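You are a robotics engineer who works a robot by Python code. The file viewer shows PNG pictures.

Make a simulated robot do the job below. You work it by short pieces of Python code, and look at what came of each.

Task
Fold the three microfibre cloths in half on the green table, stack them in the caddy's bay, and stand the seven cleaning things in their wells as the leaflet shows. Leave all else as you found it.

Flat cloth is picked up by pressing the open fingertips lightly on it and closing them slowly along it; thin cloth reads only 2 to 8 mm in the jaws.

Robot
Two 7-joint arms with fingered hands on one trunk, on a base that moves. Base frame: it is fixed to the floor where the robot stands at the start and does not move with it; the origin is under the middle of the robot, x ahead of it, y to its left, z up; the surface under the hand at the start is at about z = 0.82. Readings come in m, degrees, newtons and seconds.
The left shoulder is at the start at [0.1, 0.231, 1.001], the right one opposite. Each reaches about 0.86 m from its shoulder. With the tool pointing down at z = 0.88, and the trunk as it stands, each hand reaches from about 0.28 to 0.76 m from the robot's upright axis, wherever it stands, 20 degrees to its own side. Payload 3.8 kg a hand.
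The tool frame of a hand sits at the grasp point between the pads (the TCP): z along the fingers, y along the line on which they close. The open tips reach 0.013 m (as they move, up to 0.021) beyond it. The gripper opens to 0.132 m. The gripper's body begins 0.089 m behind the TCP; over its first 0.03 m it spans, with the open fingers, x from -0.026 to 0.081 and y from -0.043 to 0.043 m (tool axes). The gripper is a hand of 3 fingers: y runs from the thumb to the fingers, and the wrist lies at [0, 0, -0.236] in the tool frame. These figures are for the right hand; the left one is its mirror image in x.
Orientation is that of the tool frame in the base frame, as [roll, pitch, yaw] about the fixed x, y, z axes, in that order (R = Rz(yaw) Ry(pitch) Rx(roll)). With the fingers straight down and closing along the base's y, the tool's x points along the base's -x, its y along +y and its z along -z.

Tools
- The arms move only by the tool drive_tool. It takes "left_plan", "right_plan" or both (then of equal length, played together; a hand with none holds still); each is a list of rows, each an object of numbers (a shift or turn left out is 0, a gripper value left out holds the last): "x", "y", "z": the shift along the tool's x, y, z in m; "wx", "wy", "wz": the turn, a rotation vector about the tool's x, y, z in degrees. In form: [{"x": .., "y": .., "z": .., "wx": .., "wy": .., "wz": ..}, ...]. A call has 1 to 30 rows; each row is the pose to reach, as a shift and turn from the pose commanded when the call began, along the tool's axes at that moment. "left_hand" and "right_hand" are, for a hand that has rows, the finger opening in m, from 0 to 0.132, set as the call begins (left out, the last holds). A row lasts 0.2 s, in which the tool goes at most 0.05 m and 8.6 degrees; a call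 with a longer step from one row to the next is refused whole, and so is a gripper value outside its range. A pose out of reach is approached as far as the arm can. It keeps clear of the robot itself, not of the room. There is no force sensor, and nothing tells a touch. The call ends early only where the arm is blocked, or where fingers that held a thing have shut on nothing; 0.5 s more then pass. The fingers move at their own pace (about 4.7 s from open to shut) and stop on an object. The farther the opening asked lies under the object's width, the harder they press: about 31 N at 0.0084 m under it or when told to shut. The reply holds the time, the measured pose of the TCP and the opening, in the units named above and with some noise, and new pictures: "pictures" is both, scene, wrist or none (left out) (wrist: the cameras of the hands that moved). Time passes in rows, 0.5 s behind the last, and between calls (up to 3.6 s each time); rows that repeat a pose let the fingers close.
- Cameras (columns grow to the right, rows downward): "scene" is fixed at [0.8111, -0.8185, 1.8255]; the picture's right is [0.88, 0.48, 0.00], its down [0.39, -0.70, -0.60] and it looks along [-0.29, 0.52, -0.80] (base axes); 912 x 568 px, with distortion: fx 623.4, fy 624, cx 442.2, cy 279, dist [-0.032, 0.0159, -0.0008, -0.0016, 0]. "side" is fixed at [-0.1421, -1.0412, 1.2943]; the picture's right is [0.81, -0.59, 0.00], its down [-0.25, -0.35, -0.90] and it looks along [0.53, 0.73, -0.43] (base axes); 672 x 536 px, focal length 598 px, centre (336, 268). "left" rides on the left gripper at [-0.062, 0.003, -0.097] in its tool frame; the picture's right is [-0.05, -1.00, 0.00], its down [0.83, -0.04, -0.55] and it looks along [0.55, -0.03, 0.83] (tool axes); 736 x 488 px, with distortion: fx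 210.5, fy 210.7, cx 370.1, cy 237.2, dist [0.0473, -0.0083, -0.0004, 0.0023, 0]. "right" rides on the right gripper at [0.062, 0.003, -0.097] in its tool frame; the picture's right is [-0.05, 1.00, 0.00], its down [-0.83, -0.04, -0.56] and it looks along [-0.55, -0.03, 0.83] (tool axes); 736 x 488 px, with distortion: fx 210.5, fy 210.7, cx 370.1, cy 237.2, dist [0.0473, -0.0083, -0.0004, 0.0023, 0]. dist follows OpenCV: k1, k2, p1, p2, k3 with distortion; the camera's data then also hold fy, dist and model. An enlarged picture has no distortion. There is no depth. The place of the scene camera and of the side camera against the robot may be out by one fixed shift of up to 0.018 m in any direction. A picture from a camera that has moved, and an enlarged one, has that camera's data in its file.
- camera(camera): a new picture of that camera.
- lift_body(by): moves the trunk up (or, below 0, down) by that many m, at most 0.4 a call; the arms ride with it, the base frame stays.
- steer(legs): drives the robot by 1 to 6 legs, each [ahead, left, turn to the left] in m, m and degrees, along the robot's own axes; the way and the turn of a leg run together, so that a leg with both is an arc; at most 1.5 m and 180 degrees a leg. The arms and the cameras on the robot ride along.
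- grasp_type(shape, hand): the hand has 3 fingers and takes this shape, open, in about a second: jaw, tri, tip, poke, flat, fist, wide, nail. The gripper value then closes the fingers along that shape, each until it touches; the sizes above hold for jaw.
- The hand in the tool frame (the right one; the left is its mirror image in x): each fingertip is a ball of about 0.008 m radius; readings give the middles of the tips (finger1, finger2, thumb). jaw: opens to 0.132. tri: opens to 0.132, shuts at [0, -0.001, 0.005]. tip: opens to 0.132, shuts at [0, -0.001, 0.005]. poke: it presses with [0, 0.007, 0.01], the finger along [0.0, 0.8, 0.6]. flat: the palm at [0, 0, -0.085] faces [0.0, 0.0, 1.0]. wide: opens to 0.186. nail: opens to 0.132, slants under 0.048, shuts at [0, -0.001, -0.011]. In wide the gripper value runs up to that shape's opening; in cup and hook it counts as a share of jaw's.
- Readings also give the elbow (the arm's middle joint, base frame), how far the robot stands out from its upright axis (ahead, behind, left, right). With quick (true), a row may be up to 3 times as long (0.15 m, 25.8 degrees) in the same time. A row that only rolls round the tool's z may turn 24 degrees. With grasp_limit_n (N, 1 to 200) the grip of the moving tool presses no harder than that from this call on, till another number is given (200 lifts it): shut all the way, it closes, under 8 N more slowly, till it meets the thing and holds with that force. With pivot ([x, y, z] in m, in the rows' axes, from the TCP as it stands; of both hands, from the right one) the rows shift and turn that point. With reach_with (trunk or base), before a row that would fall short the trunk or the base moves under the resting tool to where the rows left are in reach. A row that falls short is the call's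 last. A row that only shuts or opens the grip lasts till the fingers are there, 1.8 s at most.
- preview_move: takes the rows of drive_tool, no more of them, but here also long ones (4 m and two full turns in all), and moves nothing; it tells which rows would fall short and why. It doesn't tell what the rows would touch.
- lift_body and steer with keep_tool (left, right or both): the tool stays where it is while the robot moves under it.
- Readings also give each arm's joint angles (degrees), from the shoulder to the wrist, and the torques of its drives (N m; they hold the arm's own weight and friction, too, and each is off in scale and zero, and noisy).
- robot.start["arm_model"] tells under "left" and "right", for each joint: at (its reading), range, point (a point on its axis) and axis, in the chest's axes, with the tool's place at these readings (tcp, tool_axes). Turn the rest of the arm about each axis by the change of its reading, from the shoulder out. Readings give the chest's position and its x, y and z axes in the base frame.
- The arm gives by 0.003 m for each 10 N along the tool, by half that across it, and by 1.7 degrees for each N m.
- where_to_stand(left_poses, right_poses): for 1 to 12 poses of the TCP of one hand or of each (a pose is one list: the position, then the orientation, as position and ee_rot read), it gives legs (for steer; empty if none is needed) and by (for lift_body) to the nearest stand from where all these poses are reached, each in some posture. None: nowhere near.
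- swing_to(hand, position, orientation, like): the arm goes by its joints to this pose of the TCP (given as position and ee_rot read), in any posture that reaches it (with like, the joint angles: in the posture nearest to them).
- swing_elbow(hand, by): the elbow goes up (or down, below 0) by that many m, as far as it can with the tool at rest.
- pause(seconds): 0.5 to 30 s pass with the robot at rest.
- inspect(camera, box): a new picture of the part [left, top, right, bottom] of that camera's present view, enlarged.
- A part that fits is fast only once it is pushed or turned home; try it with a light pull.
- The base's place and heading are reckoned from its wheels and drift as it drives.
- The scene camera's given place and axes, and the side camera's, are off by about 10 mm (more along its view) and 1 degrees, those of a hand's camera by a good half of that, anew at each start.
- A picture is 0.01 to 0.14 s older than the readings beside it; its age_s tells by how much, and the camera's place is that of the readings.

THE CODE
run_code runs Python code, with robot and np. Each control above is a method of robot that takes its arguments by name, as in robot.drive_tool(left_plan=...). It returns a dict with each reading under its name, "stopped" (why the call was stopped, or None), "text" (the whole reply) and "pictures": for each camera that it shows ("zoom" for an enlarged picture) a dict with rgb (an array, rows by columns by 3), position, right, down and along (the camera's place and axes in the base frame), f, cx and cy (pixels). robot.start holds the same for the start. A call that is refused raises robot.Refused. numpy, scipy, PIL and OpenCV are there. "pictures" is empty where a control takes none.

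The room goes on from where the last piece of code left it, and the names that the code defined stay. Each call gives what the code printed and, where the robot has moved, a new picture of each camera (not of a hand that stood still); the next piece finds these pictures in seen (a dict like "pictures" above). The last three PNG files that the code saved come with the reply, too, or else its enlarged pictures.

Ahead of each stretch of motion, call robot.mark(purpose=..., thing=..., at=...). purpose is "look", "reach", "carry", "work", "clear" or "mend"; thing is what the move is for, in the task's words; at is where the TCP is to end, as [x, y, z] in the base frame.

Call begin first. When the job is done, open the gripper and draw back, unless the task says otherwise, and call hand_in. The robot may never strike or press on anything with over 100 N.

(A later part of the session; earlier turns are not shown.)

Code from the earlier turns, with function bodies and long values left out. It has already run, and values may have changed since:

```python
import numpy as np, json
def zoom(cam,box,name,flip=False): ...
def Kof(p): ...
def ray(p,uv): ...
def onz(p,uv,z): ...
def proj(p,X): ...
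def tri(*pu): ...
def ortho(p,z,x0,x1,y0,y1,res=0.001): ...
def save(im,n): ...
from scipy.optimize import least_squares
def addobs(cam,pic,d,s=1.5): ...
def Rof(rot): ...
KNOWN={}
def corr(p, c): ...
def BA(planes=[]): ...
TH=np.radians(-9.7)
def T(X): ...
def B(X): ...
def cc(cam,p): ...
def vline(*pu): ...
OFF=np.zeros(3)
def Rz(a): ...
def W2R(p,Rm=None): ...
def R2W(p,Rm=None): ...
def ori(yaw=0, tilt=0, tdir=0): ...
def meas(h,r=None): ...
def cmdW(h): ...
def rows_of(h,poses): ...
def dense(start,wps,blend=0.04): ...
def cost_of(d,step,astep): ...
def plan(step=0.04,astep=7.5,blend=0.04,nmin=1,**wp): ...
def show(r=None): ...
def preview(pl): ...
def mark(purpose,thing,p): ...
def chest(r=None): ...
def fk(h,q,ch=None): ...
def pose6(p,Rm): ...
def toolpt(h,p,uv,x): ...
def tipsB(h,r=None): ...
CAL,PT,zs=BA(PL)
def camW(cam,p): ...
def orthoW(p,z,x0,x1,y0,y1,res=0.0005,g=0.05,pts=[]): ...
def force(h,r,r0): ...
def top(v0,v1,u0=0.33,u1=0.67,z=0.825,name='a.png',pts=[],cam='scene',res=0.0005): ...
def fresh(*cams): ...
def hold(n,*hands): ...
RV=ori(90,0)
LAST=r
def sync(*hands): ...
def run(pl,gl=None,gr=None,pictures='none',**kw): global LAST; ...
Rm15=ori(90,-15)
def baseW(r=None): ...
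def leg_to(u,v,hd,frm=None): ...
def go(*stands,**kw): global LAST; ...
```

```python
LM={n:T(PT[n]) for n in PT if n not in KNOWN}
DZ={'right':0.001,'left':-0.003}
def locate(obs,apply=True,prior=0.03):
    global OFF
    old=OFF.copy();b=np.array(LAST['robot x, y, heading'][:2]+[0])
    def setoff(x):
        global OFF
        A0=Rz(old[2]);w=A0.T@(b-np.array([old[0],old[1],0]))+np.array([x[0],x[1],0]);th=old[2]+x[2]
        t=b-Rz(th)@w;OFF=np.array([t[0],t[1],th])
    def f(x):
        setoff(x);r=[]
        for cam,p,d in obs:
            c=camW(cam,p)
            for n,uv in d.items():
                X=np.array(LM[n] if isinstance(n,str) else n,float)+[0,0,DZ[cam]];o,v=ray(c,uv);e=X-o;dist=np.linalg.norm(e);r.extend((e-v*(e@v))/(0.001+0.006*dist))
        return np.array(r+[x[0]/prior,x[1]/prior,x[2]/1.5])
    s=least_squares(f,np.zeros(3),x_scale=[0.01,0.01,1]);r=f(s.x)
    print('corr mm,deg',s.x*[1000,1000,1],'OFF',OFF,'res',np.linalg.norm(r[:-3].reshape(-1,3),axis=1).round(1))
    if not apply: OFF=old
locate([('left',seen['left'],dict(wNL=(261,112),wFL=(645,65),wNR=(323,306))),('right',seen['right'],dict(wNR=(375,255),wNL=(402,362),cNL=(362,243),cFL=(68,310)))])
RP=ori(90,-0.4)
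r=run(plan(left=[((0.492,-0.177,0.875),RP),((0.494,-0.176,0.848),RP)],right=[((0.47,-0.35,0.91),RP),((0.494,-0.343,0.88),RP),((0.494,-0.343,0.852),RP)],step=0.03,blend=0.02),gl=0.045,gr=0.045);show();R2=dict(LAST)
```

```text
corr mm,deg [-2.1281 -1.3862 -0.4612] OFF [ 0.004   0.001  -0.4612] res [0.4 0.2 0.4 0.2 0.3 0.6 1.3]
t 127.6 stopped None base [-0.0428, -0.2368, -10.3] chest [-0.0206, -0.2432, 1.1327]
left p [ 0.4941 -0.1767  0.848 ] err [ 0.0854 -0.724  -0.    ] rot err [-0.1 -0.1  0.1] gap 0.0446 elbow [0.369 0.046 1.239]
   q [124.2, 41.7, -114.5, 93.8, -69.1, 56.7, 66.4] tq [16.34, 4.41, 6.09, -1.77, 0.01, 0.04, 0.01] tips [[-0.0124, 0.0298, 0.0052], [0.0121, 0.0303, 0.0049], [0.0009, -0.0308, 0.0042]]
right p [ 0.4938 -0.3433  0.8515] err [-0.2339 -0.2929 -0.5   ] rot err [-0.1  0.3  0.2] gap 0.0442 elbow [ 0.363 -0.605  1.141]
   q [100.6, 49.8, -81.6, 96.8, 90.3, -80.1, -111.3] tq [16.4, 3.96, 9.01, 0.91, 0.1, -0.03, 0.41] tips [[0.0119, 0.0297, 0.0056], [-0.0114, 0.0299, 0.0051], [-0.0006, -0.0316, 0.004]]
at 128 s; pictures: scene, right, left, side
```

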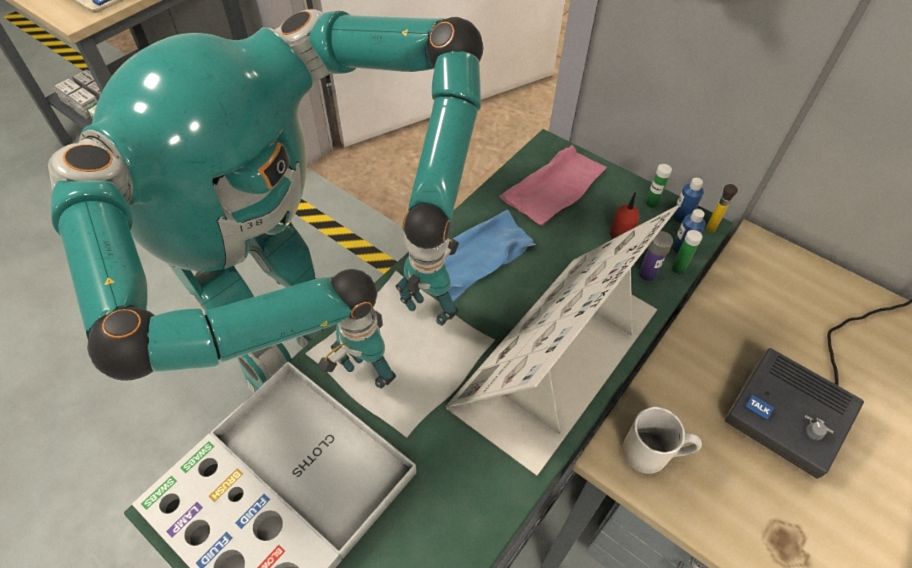

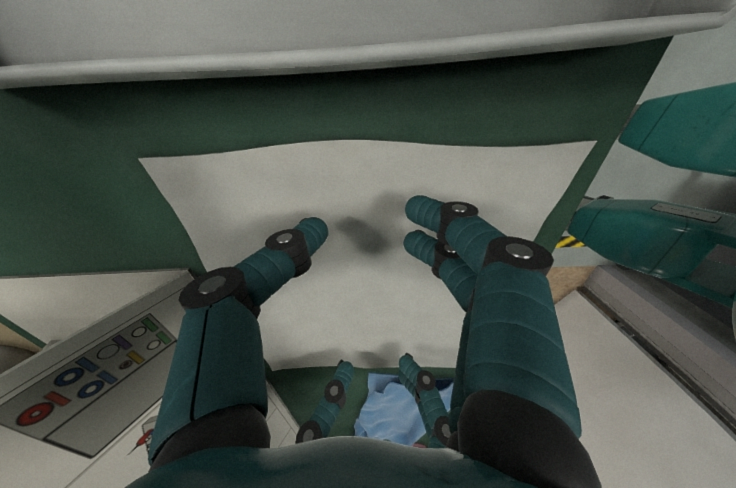

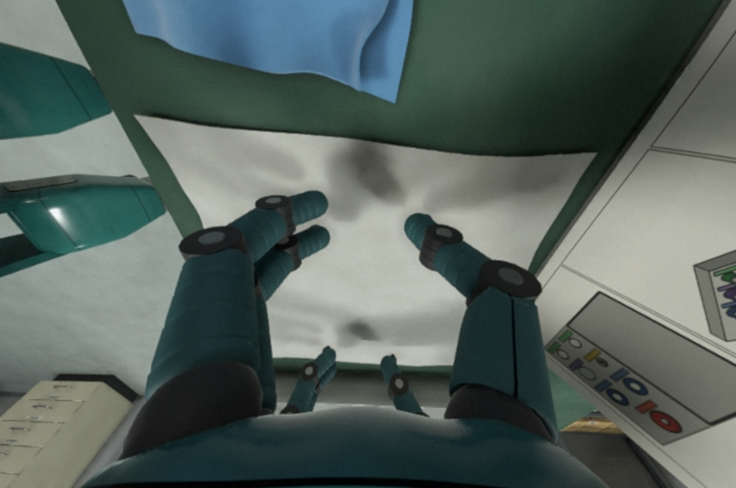

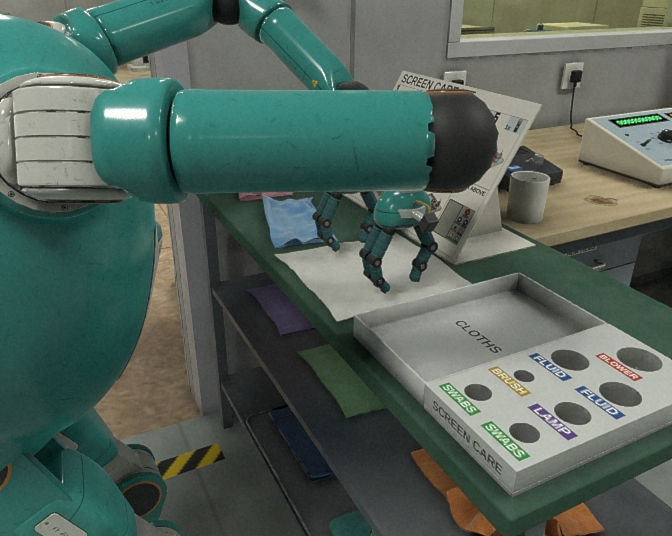

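```python
a=onz(camW('right',seen['right']),(596,140),0.826);b=onz(camW('right',seen['right']),(138,158),0.826);print('right',a,b,(a+b)/2)
c=onz(camW('left',seen['left']),(133,115),0.822);d=onz(camW('left',seen['left']),(598,152),0.822);print('left',c,d,(c+d)/2)
ur=(a+b)[0]/2+0.003;ul=(c+d)[0]/2+0.003
r=run(plan(left=[((ul,-0.176,0.829),RP)],right=[((ur,-0.343,0.8335),RP)],step=0.007));show()
for h in('left','right'): print(force(h,r,R2))
zl=meas('left')[0][2]-0.003;zr=meas('right')[0][2]-0.003
mark('work','white microfibre cloth',(ul-0.02,-0.176,zl))
sh=[min(0.021,0.0027*(i+1)) for i in range(10)]
pl={'left':[(np.array([ul-s,-0.176,zl]),RP) for s in sh],'right':[(np.array([ur-s,-0.343,zr]),RP) for s in sh]}
r=run(pl,gl=0,gr=0,grasp_limit_n=15);show()
fresh('left','right')
save(np.hstack([orthoW(camW('left',seen['left']),0.822,0.33,0.67,-0.26,-0.09),orthoW(camW('right',seen['right']),0.826,0.33,0.67,-0.43,-0.26)]),'a.png')
zoom('side',[290,210,460,330],'c.png');
```

```text
right [ 0.3705 -0.379   0.826 ] [ 0.6148 -0.3823  0.826 ] [ 0.4927 -0.3806  0.826 ]
left [ 0.3693 -0.131   0.822 ] [ 0.6199 -0.1356  0.822 ] [ 0.4946 -0.1333  0.822 ]
t 129.1 stopped None base [-0.0428, -0.2368, -10.3] chest [-0.0215, -0.2429, 1.133]
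left p [ 0.4972 -0.1771  0.8318] err [-0.3948 -1.0807  2.8   ] rot err [-0.1 -0.2 -0. ] gap 0.0449 elbow [0.372 0.042 1.228]
   q [122.3, 40.4, -114.9, 92.1, -70.1, 55.6, 66.2] tq [14.47, 3.51, 5.04, -0.91, 0.03, -0.25, -0.01] tips [[-0.0122, 0.0312, 0.0047], [0.0121, 0.0303, 0.0049], [0.0009, -0.0308, 0.0042]]
right p [ 0.4945 -0.3436  0.8366] err [-1.1283 -0.5632  3.1   ] rot err [-0.1 -0.1  0.2] gap 0.0449 elbow [ 0.364 -0.603  1.136]
   q [100.0, 49.2, -83.3, 96.2, 89.2, -78.0, -111.3] tq [14.69, 2.91, 7.1, 0.71, 0.08, 0.45, 0.43] tips [[0.012, 0.0311, 0.0049], [-0.0119, 0.0311, 0.0046], [-0.0006, -0.0316, 0.004]]
[0.6 0.5 4.3]
[-1.1 -1.2  5.9]
t 131.6 stopped None base [-0.0428, -0.2368, -10.4] chest [-0.0223, -0.2429, 1.1325]
left p [ 0.4764 -0.1777  0.8329] err [-0.2186 -1.6635  4.1   ] rot err [-0.2 -0.4  0.1] gap 0.0 elbow [0.37  0.047 1.236]
   q [123.7, 41.6, -115.7, 97.6, -72.2, 53.9, 70.6] tq [12.78, 2.92, 3.95, -0.84, -0.12, 0.13, -0.03] tips [[-0.0119, 0.0067, 0.0057], [0.0127, 0.0053, 0.005], [0.0003, -0.0118, 0.0052]]
right p [ 0.4721 -0.3431  0.8371] err [-2.5595 -0.1134  3.5   ] rot err [-0.1  0.1  0.2] gap 0.0251 elbow [ 0.36  -0.611  1.137]
   q [99.6, 50.6, -83.2, 101.4, 88.4, -78.0, -107.6] tq [15.1, 2.72, 7.57, -0.76, -0.71, 0.68, 0.43] tips [[0.0117, 0.0055, 0.0059], [-0.0118, 0.0075, 0.0045], [0.0005, -0.0351, 0.0039]]
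at 132 s; pictures: scene, right, left, side, a.png, c.png
```

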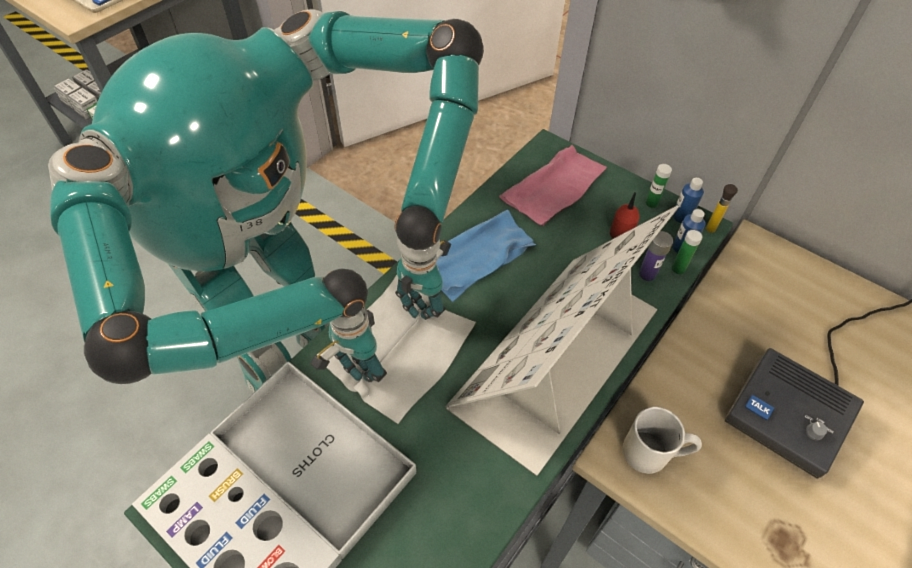

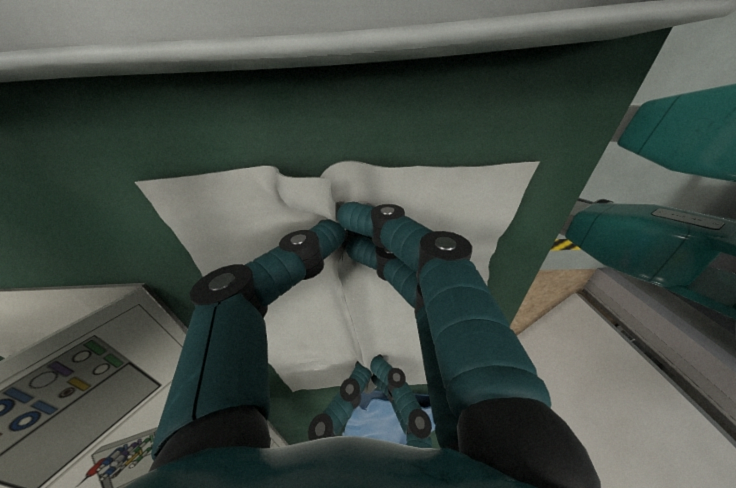

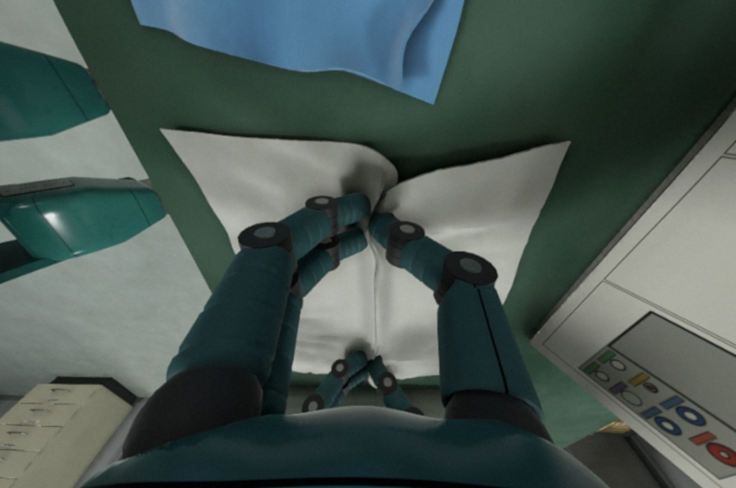

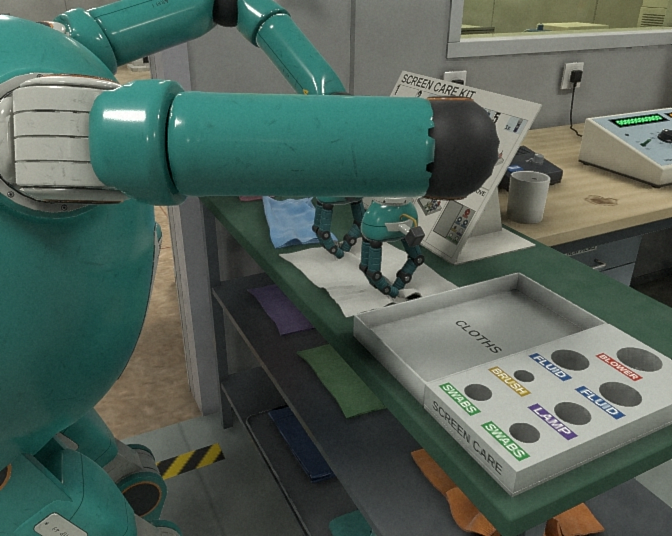

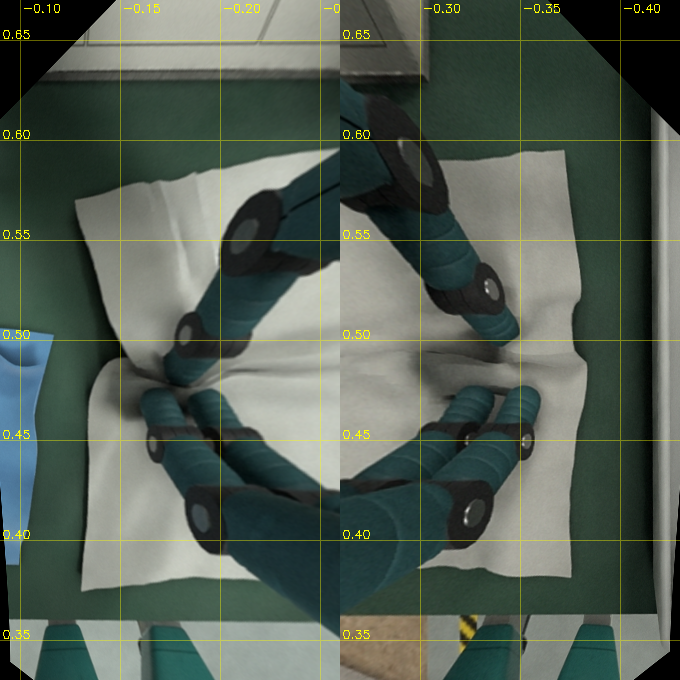

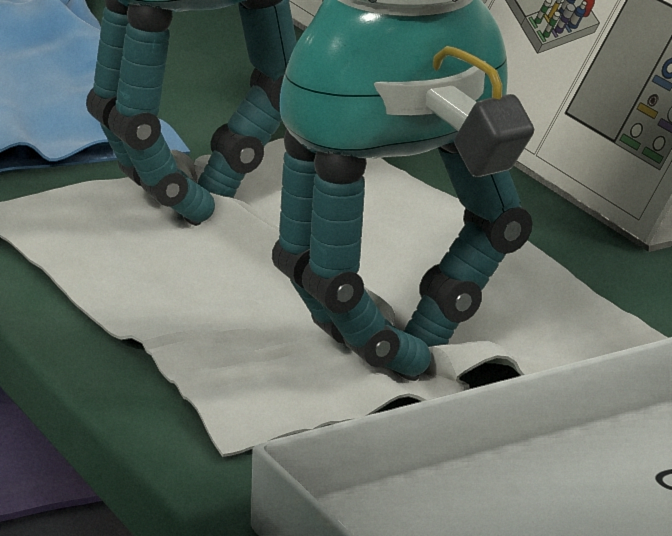

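```python
p0=cmdW('right')[0]
pl={'right':[(np.array([p0[0]+0.0003*i,-0.343,0.8358+0.0001*(i%2)]),RP) for i in range(7)]}
r=run(pl,gr=0,grasp_limit_n=25);show()
```

```text
t 134.3 stopped None base [-0.0428, -0.2367, -10.3] chest [-0.0209, -0.2429, 1.1325]
left p [ 0.4773 -0.1778  0.832 ] err [ 0.7202 -1.8     3.2   ] rot err [-0.3 -0.4  0.1] gap 0.0 elbow [0.37  0.046 1.236]
   q [123.7, 41.5, -115.6, 97.5, -72.2, 53.8, 70.6] tq [13.05, 3.12, 3.92, -0.5, 0.04, 0.38, -0.01] tips [[-0.0117, 0.0063, 0.005], [0.0127, 0.0053, 0.005], [0.0007, -0.01, 0.004]]
right p [ 0.4756 -0.3428  0.8364] err [-0.8615  0.2088  0.6   ] rot err [0.  0.  0.3] gap 0.0073 elbow [ 0.361 -0.611  1.137]
   q [99.6, 50.5, -83.1, 101.0, 88.4, -78.0, -108.1] tq [15.34, 5.54, 7.96, -0.16, -0.39, -0.64, 0.46] tips [[0.0122, -0.0072, 0.0026], [-0.0122, -0.0046, 0.0034], [0.0003, -0.0188, 0.0016]]
at 134 s; pictures: scene, right, side
```

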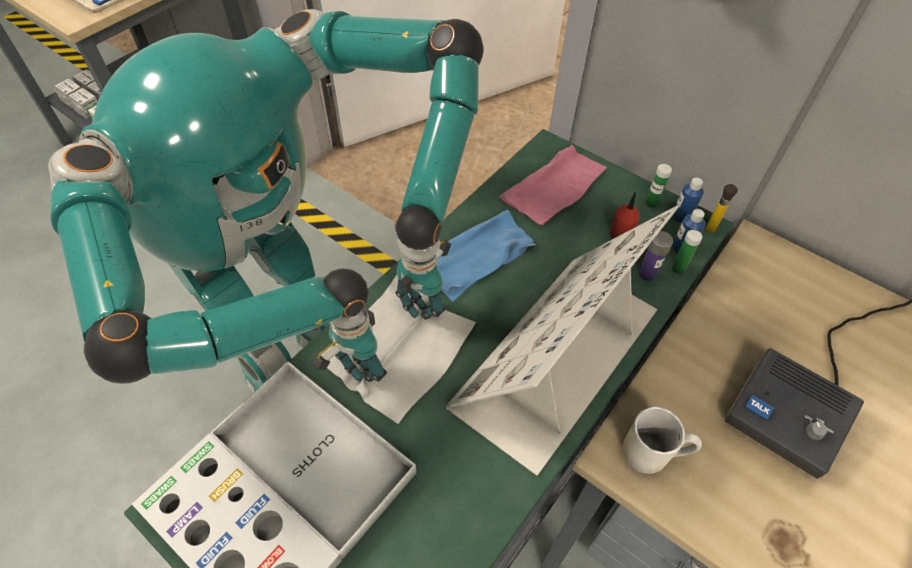

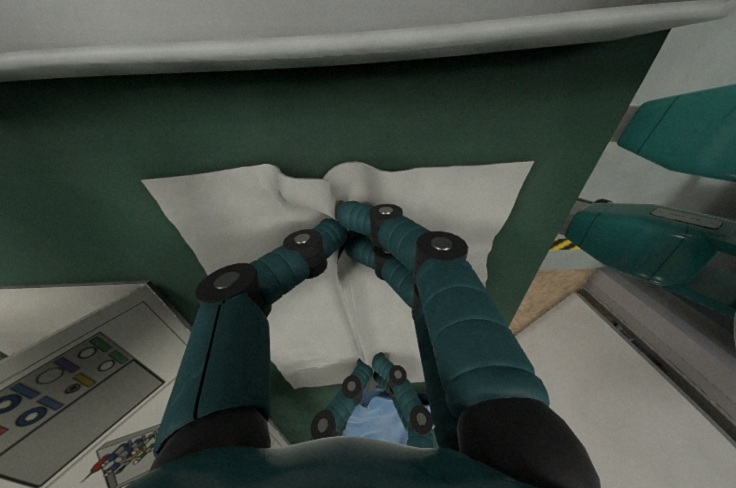

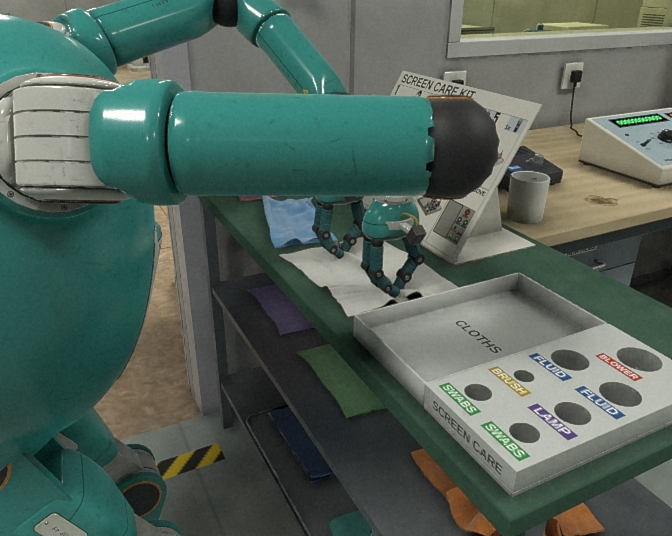

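```python
zoom('right',[250,140,450,330],'a.png')
mark('work','white microfibre cloth',(0.54,-0.178,0.955))
r=run(plan(left=[((0.48,-0.178,0.862),RV)],right=[((0.474,-0.342,0.866),RV)],step=0.01));show()
zoom('side',[290,210,460,330],'c.png');zoom('scene',[310,280,490,430],'b.png');
```

```text
t 135.9 stopped None base [-0.0428, -0.2367, -10.3] chest [-0.0205, -0.2431, 1.1324]
left p [ 0.4798 -0.1785  0.8625] err [-0.2299 -0.477   0.5   ] rot err [ 0.1 -0.2 -0. ] gap 0.0 elbow [0.363 0.048 1.255]
   q [127.2, 42.8, -115.2, 98.1, -69.2, 56.3, 69.2] tq [15.2, 4.17, 5.58, -1.63, -0.09, 0.55, -0.04] tips [[-0.0117, 0.0063, 0.005], [0.0127, 0.0053, 0.005], [0.0007, -0.01, 0.004]]
right p [ 0.4732 -0.3422  0.8664] err [-0.8478 -0.2127  0.4   ] rot err [0.2 0.  0.3] gap 0.0069 elbow [ 0.359 -0.615  1.151]
   q [101.9, 52.2, -81.2, 103.0, 90.6, -80.3, -107.3] tq [16.88, 4.28, 8.96, 0.0, 0.02, -0.5, 0.38] tips [[0.0122, -0.0072, 0.0026], [-0.0122, -0.0061, 0.0027], [0.0003, -0.0188, 0.0016]]
at 136 s; pictures: scene, right, left, side, a.png, c.png, b.png
```

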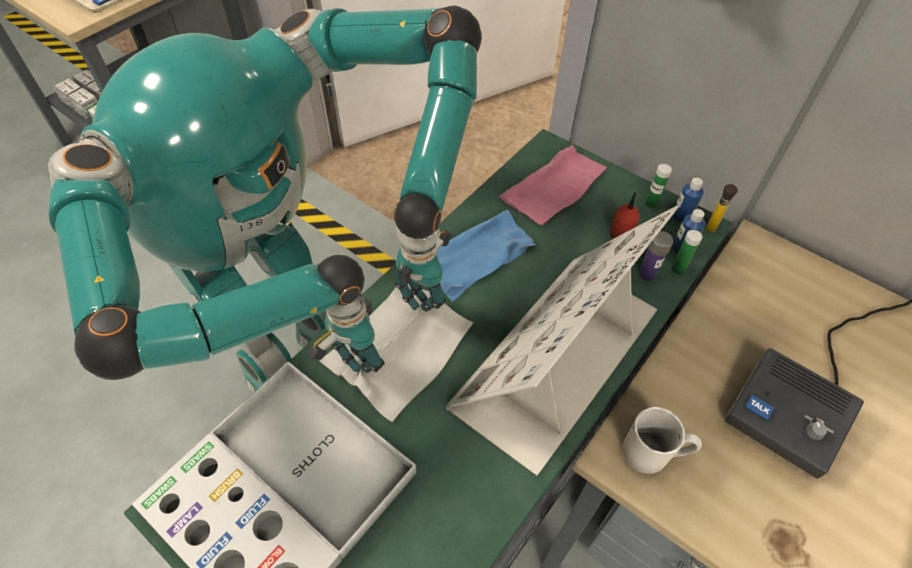

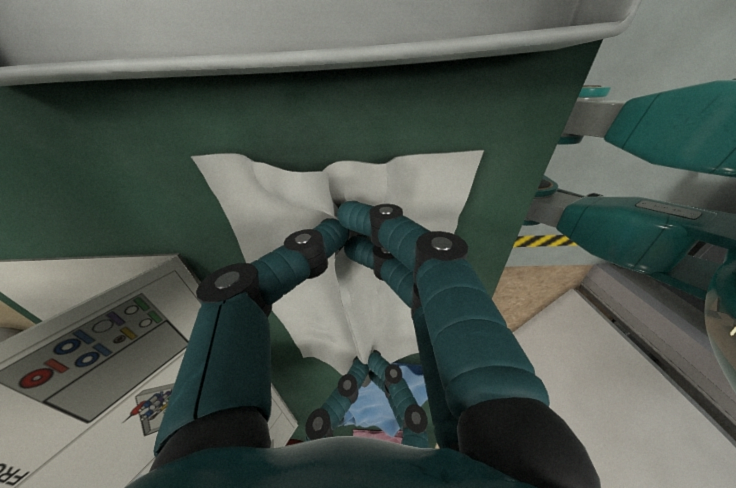

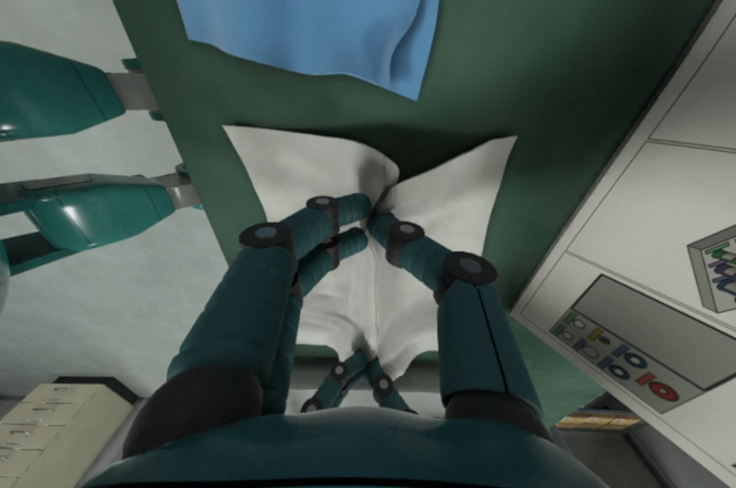

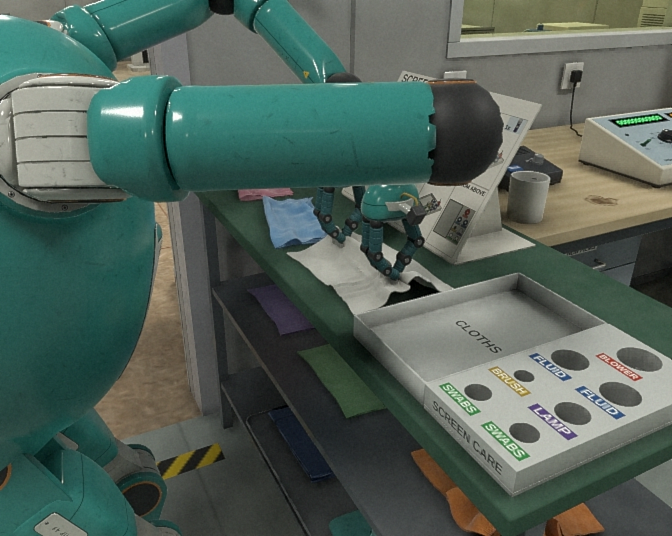

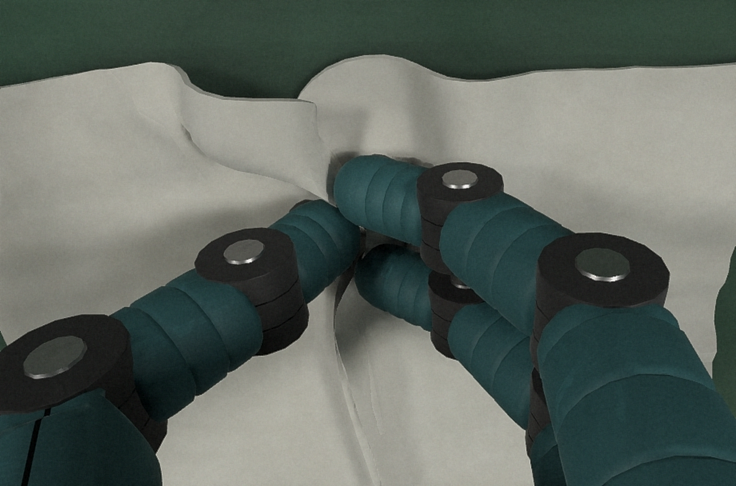

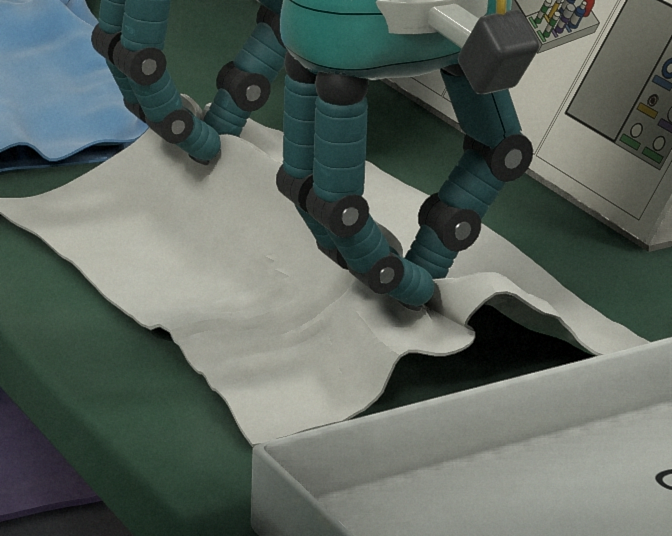

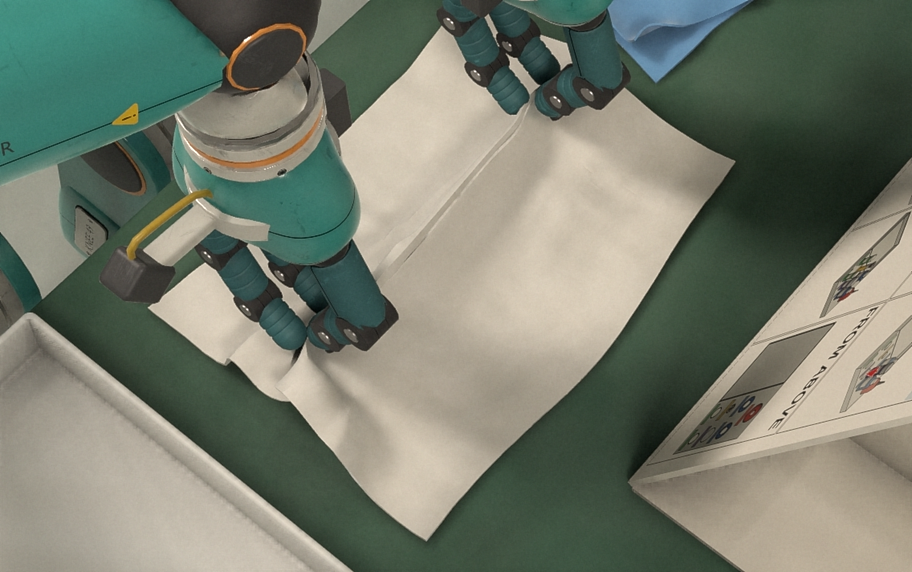

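```python
r=run(plan(left=[((0.495,-0.178,0.94),RV),((0.545,-0.178,0.965),RV)],right=[((0.483,-0.342,0.944),RV),((0.533,-0.342,0.969),RV)],step=0.018));show()
zoom('side',[290,190,480,330],'c.png');zoom('scene',[340,250,520,420],'b.png');
```

```text
t 138.4 stopped None base [-0.0428, -0.2368, -10.3] chest [-0.0204, -0.2433, 1.1323]
left p [ 0.5447 -0.1786  0.9649] err [-0.2857 -0.622  -0.1   ] rot err [ 0.3 -0.1  0.1] gap 0.0 elbow [0.356 0.04  1.277]
   q [130.9, 42.6, -108.1, 80.2, -59.7, 72.6, 54.7] tq [16.47, 4.29, 5.93, -2.86, -0.13, 0.39, -0.02] tips [[-0.0117, 0.0063, 0.005], [0.0127, 0.0053, 0.005], [0.0007, -0.01, 0.004]]
right p [ 0.5321 -0.3417  0.9689] err [-0.9125  0.2925 -0.1   ] rot err [0.3 0.1 0.3] gap 0.0069 elbow [ 0.365 -0.59   1.197]
   q [111.0, 50.0, -76.4, 87.0, 99.6, -90.6, -118.9] tq [17.77, 4.83, 9.08, 0.05, -0.2, -0.21, 0.47] tips [[0.0122, -0.0072, 0.0026], [-0.0122, -0.0061, 0.0027], [0.0003, -0.0188, 0.0016]]
at 139 s; pictures: scene, right, left, side, c.png, b.png
```

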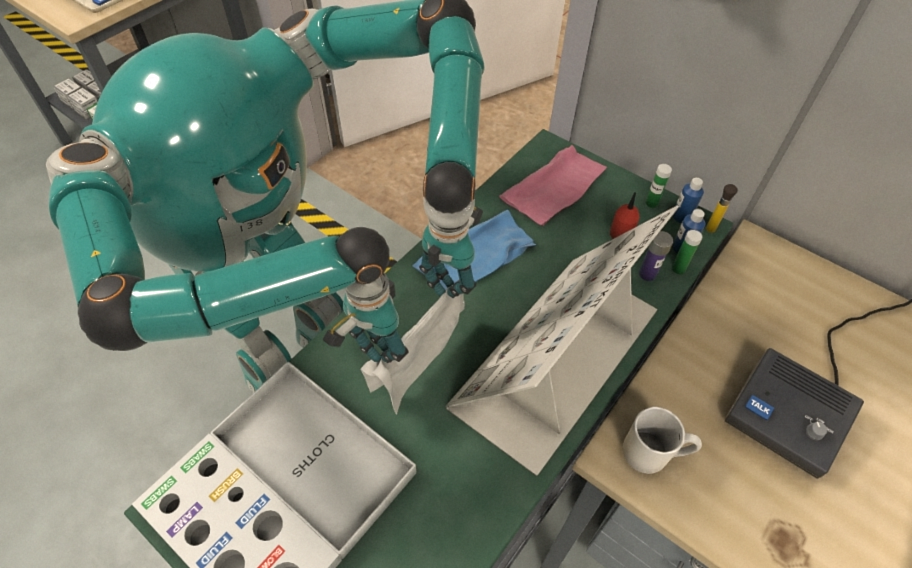

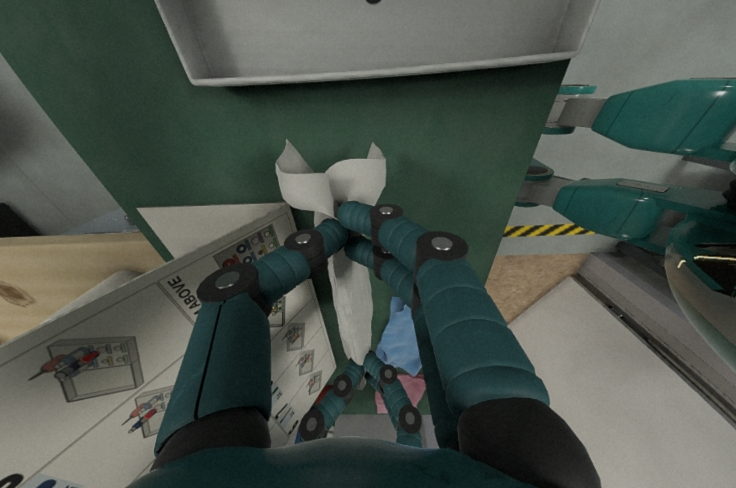

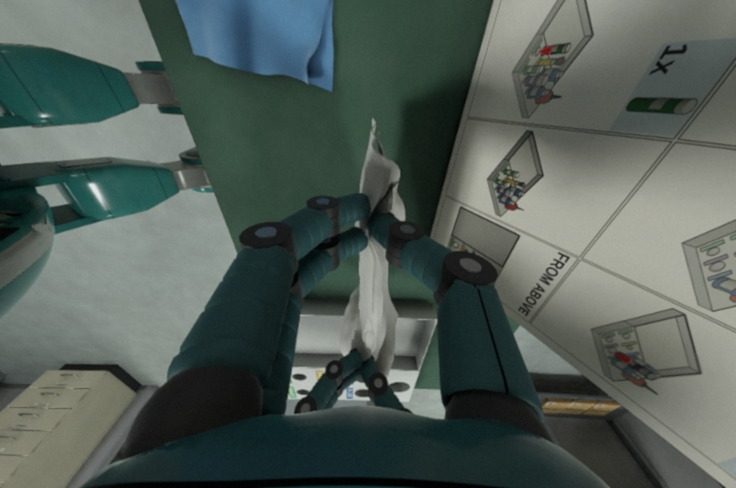

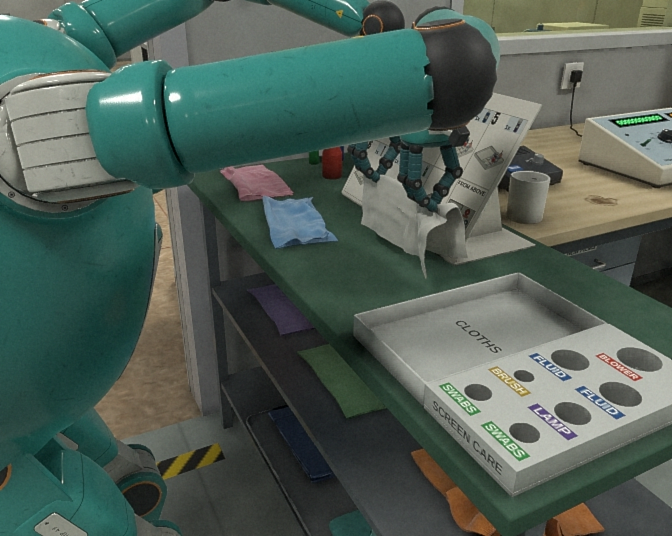

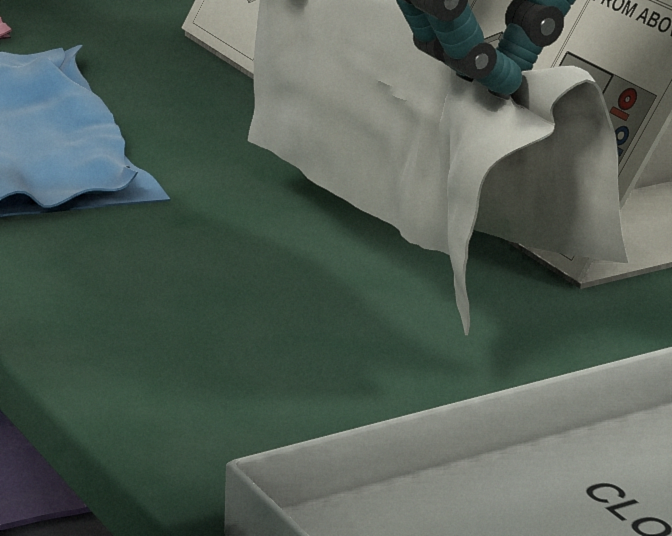

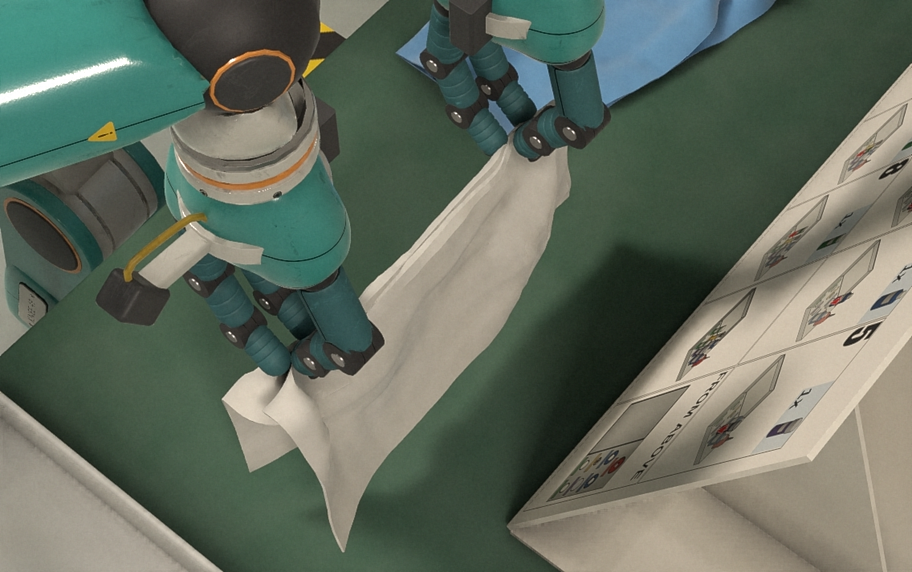

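```python
mark('work','white microfibre cloth',(0.43,-0.178,0.842))
R20=ori(90,20)
pl=plan(left=[((0.572,-0.178,0.945),RV),((0.535,-0.178,0.922),ori(90,5)),((0.465,-0.178,0.86),ori(90,16)),((0.43,-0.178,0.841),R20)],
        right=[((0.56,-0.342,0.949),RV),((0.523,-0.342,0.926),ori(90,5)),((0.453,-0.342,0.862),ori(90,16)),((0.418,-0.342,0.841),R20)],step=0.016,astep=6,blend=0.02)
r=run(pl);show()
zoom('side',[270,210,460,330],'c.png');zoom('scene',[310,270,490,430],'b.png');
```

```text
t 142.9 stopped None base [-0.0428, -0.2368, -10.3] chest [-0.021, -0.2431, 1.1336]
left p [ 0.4297 -0.1789  0.8415] err [-0.337  -0.9238  0.5   ] rot err [-0.1 -0.1 -0. ] gap 0.0 elbow [0.356 0.025 1.282]
   q [133.0, 39.5, -123.5, 124.1, -112.5, 49.3, 119.2] tq [13.12, 4.79, 3.87, -0.44, -0.13, 0.4, -0.08] tips [[-0.0117, 0.0063, 0.005], [0.0127, 0.0053, 0.005], [0.0003, -0.0084, 0.004]]
right p [ 0.4173 -0.3417  0.8407] err [-0.7215  0.3389 -0.3   ] rot err [ 0.  -0.1  0.4] gap 0.0066 elbow [ 0.352 -0.63   1.141]
   q [99.1, 54.4, -88.1, 130.2, 59.5, -79.6, -77.3] tq [14.59, 4.0, 7.83, 1.41, -0.03, -0.28, 0.36] tips [[0.0122, -0.0072, 0.0026], [-0.0122, -0.0061, 0.0027], [0.0003, -0.0188, 0.0016]]
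at 143 s; pictures: scene, right, left, side, c.png, b.png
```

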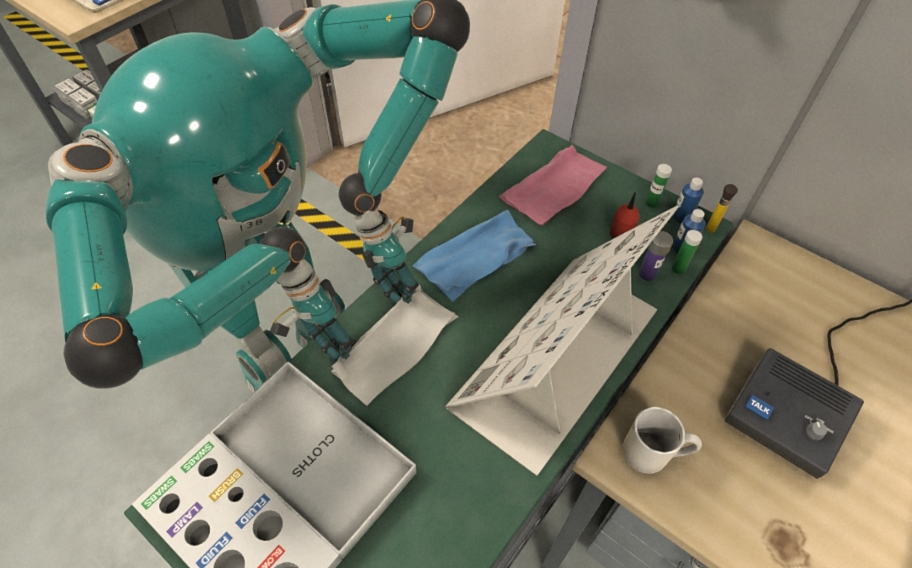

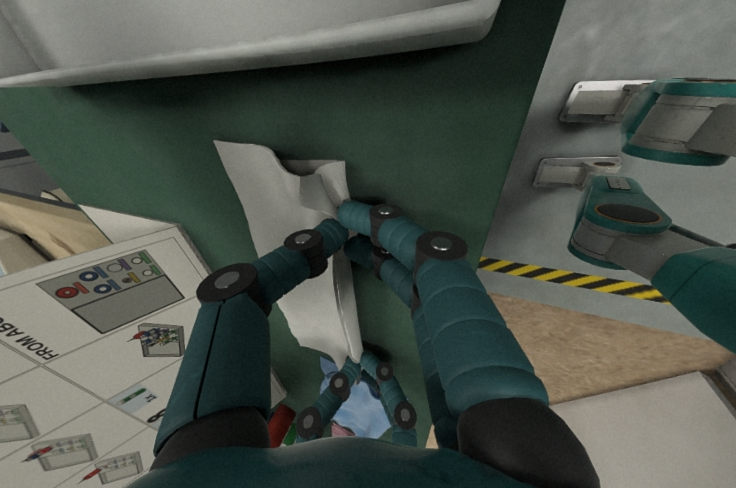

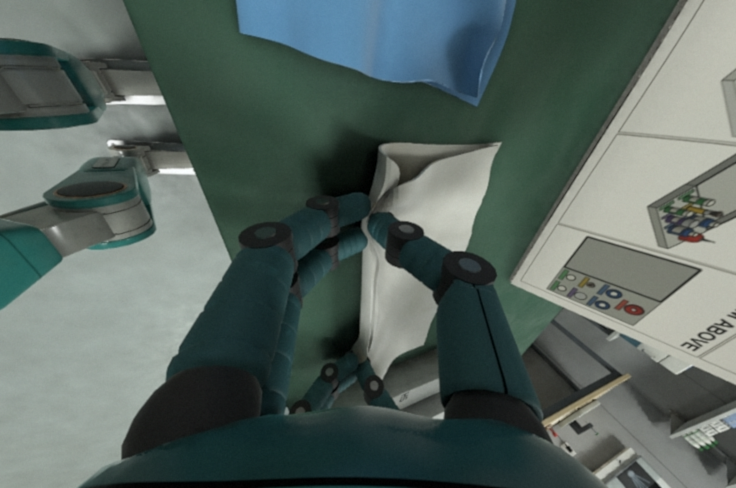

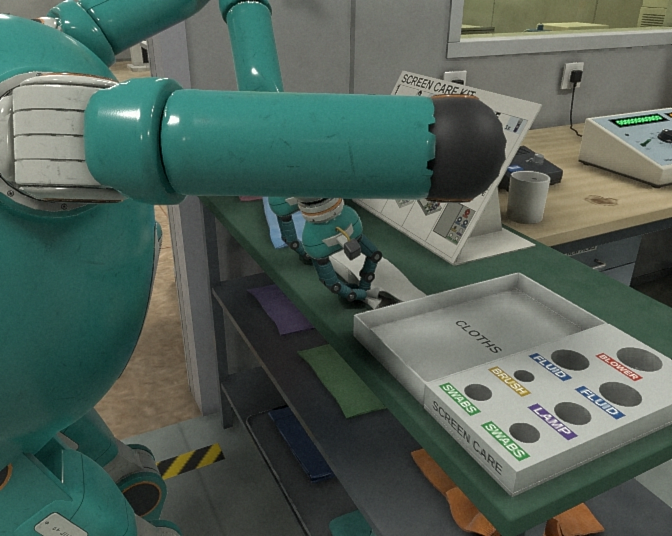

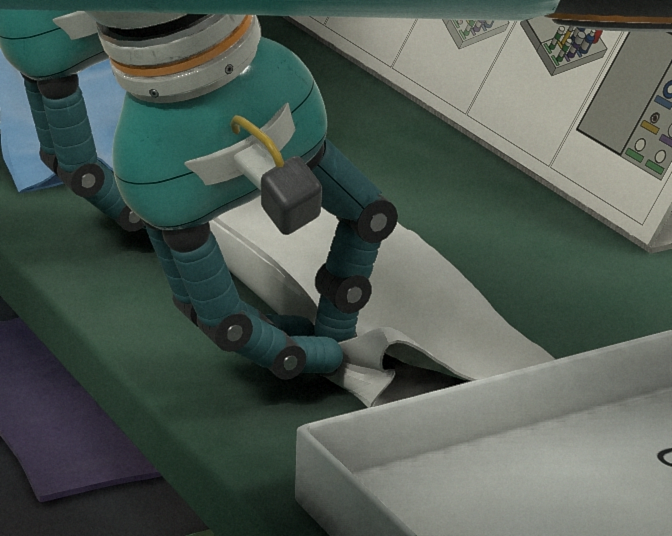

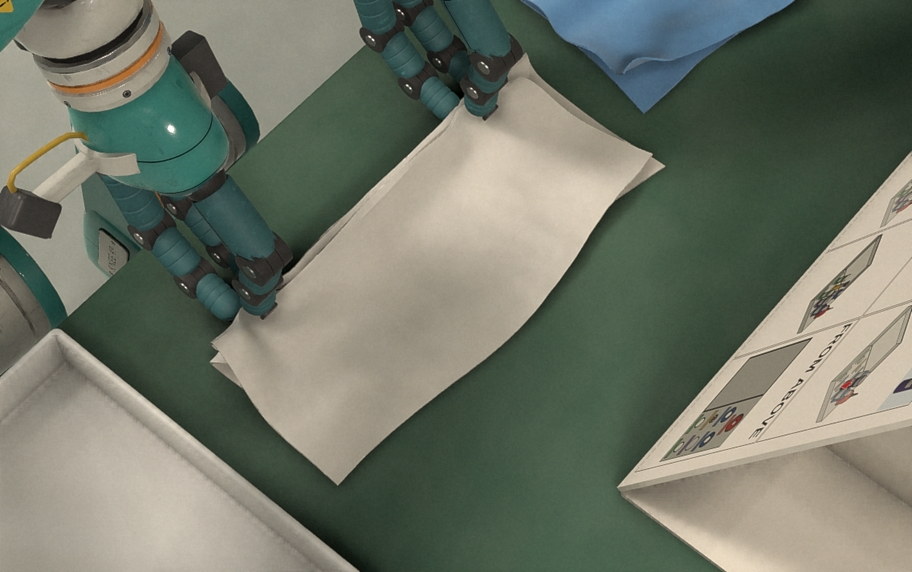

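```python
mark('clear','white microfibre cloth',(0.43,-0.178,0.885))
pl={'left':[(np.array([0.43,-0.178,0.841+0.0018*(i+1)]),R20) for i in range(6)],'right':[(np.array([0.418+0.001*i,-0.342,0.841+0.0022*(i+1)]),R20) for i in range(6)]}
r=run(pl,gl=0.04,gr=0.04)
r=run(plan(left=[((0.425,-0.178,0.87),ori(90,12)),((0.432,-0.178,0.885),RV)],right=[((0.42,-0.342,0.874),ori(90,12)),((0.428,-0.342,0.889),RV)],step=0.02));show()
top(-0.43,-0.09,name='a.png');zoom('side',[290,220,450,330],'c.png');fresh('left','right')
save(np.hstack([orthoW(camW('left',seen['left']),0.824,0.33,0.67,-0.26,-0.09),orthoW(camW('right',seen['right']),0.828,0.33,0.67,-0.43,-0.26)]),'b.png')
```

```text
t 146.0 stopped None base [-0.0428, -0.2368, -10.3] chest [-0.0208, -0.2428, 1.133]
left p [ 0.431  -0.1789  0.8854] err [-1.0221 -0.8913  0.4   ] rot err [-0.2 -0.1 -0.3] gap 0.0399 elbow [0.348 0.055 1.289]
   q [133.3, 45.5, -117.0, 109.7, -69.5, 53.7, 76.6] tq [14.69, 3.15, 5.87, -1.45, -0.11, -0.03, 0.03] tips [[-0.0128, 0.0279, 0.005], [0.0119, 0.0283, 0.0047], [0.0, -0.0291, 0.0034]]
right p [ 0.4272 -0.3418  0.8894] err [-0.8384  0.1799  0.4   ] rot err [0.1 0.  0.3] gap 0.0389 elbow [ 0.351 -0.628  1.17 ]
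   q [104.1, 55.6, -80.8, 113.9, 92.2, -81.2, -99.4] tq [14.8, 2.75, 8.27, 0.87, 0.0, 0.08, 0.43] tips [[0.0122, 0.0289, 0.0058], [-0.0125, 0.0284, 0.0055], [-0.0006, -0.0289, 0.0045]]
at 146 s; pictures: scene, right, left, side, a.png, c.png, b.png
```

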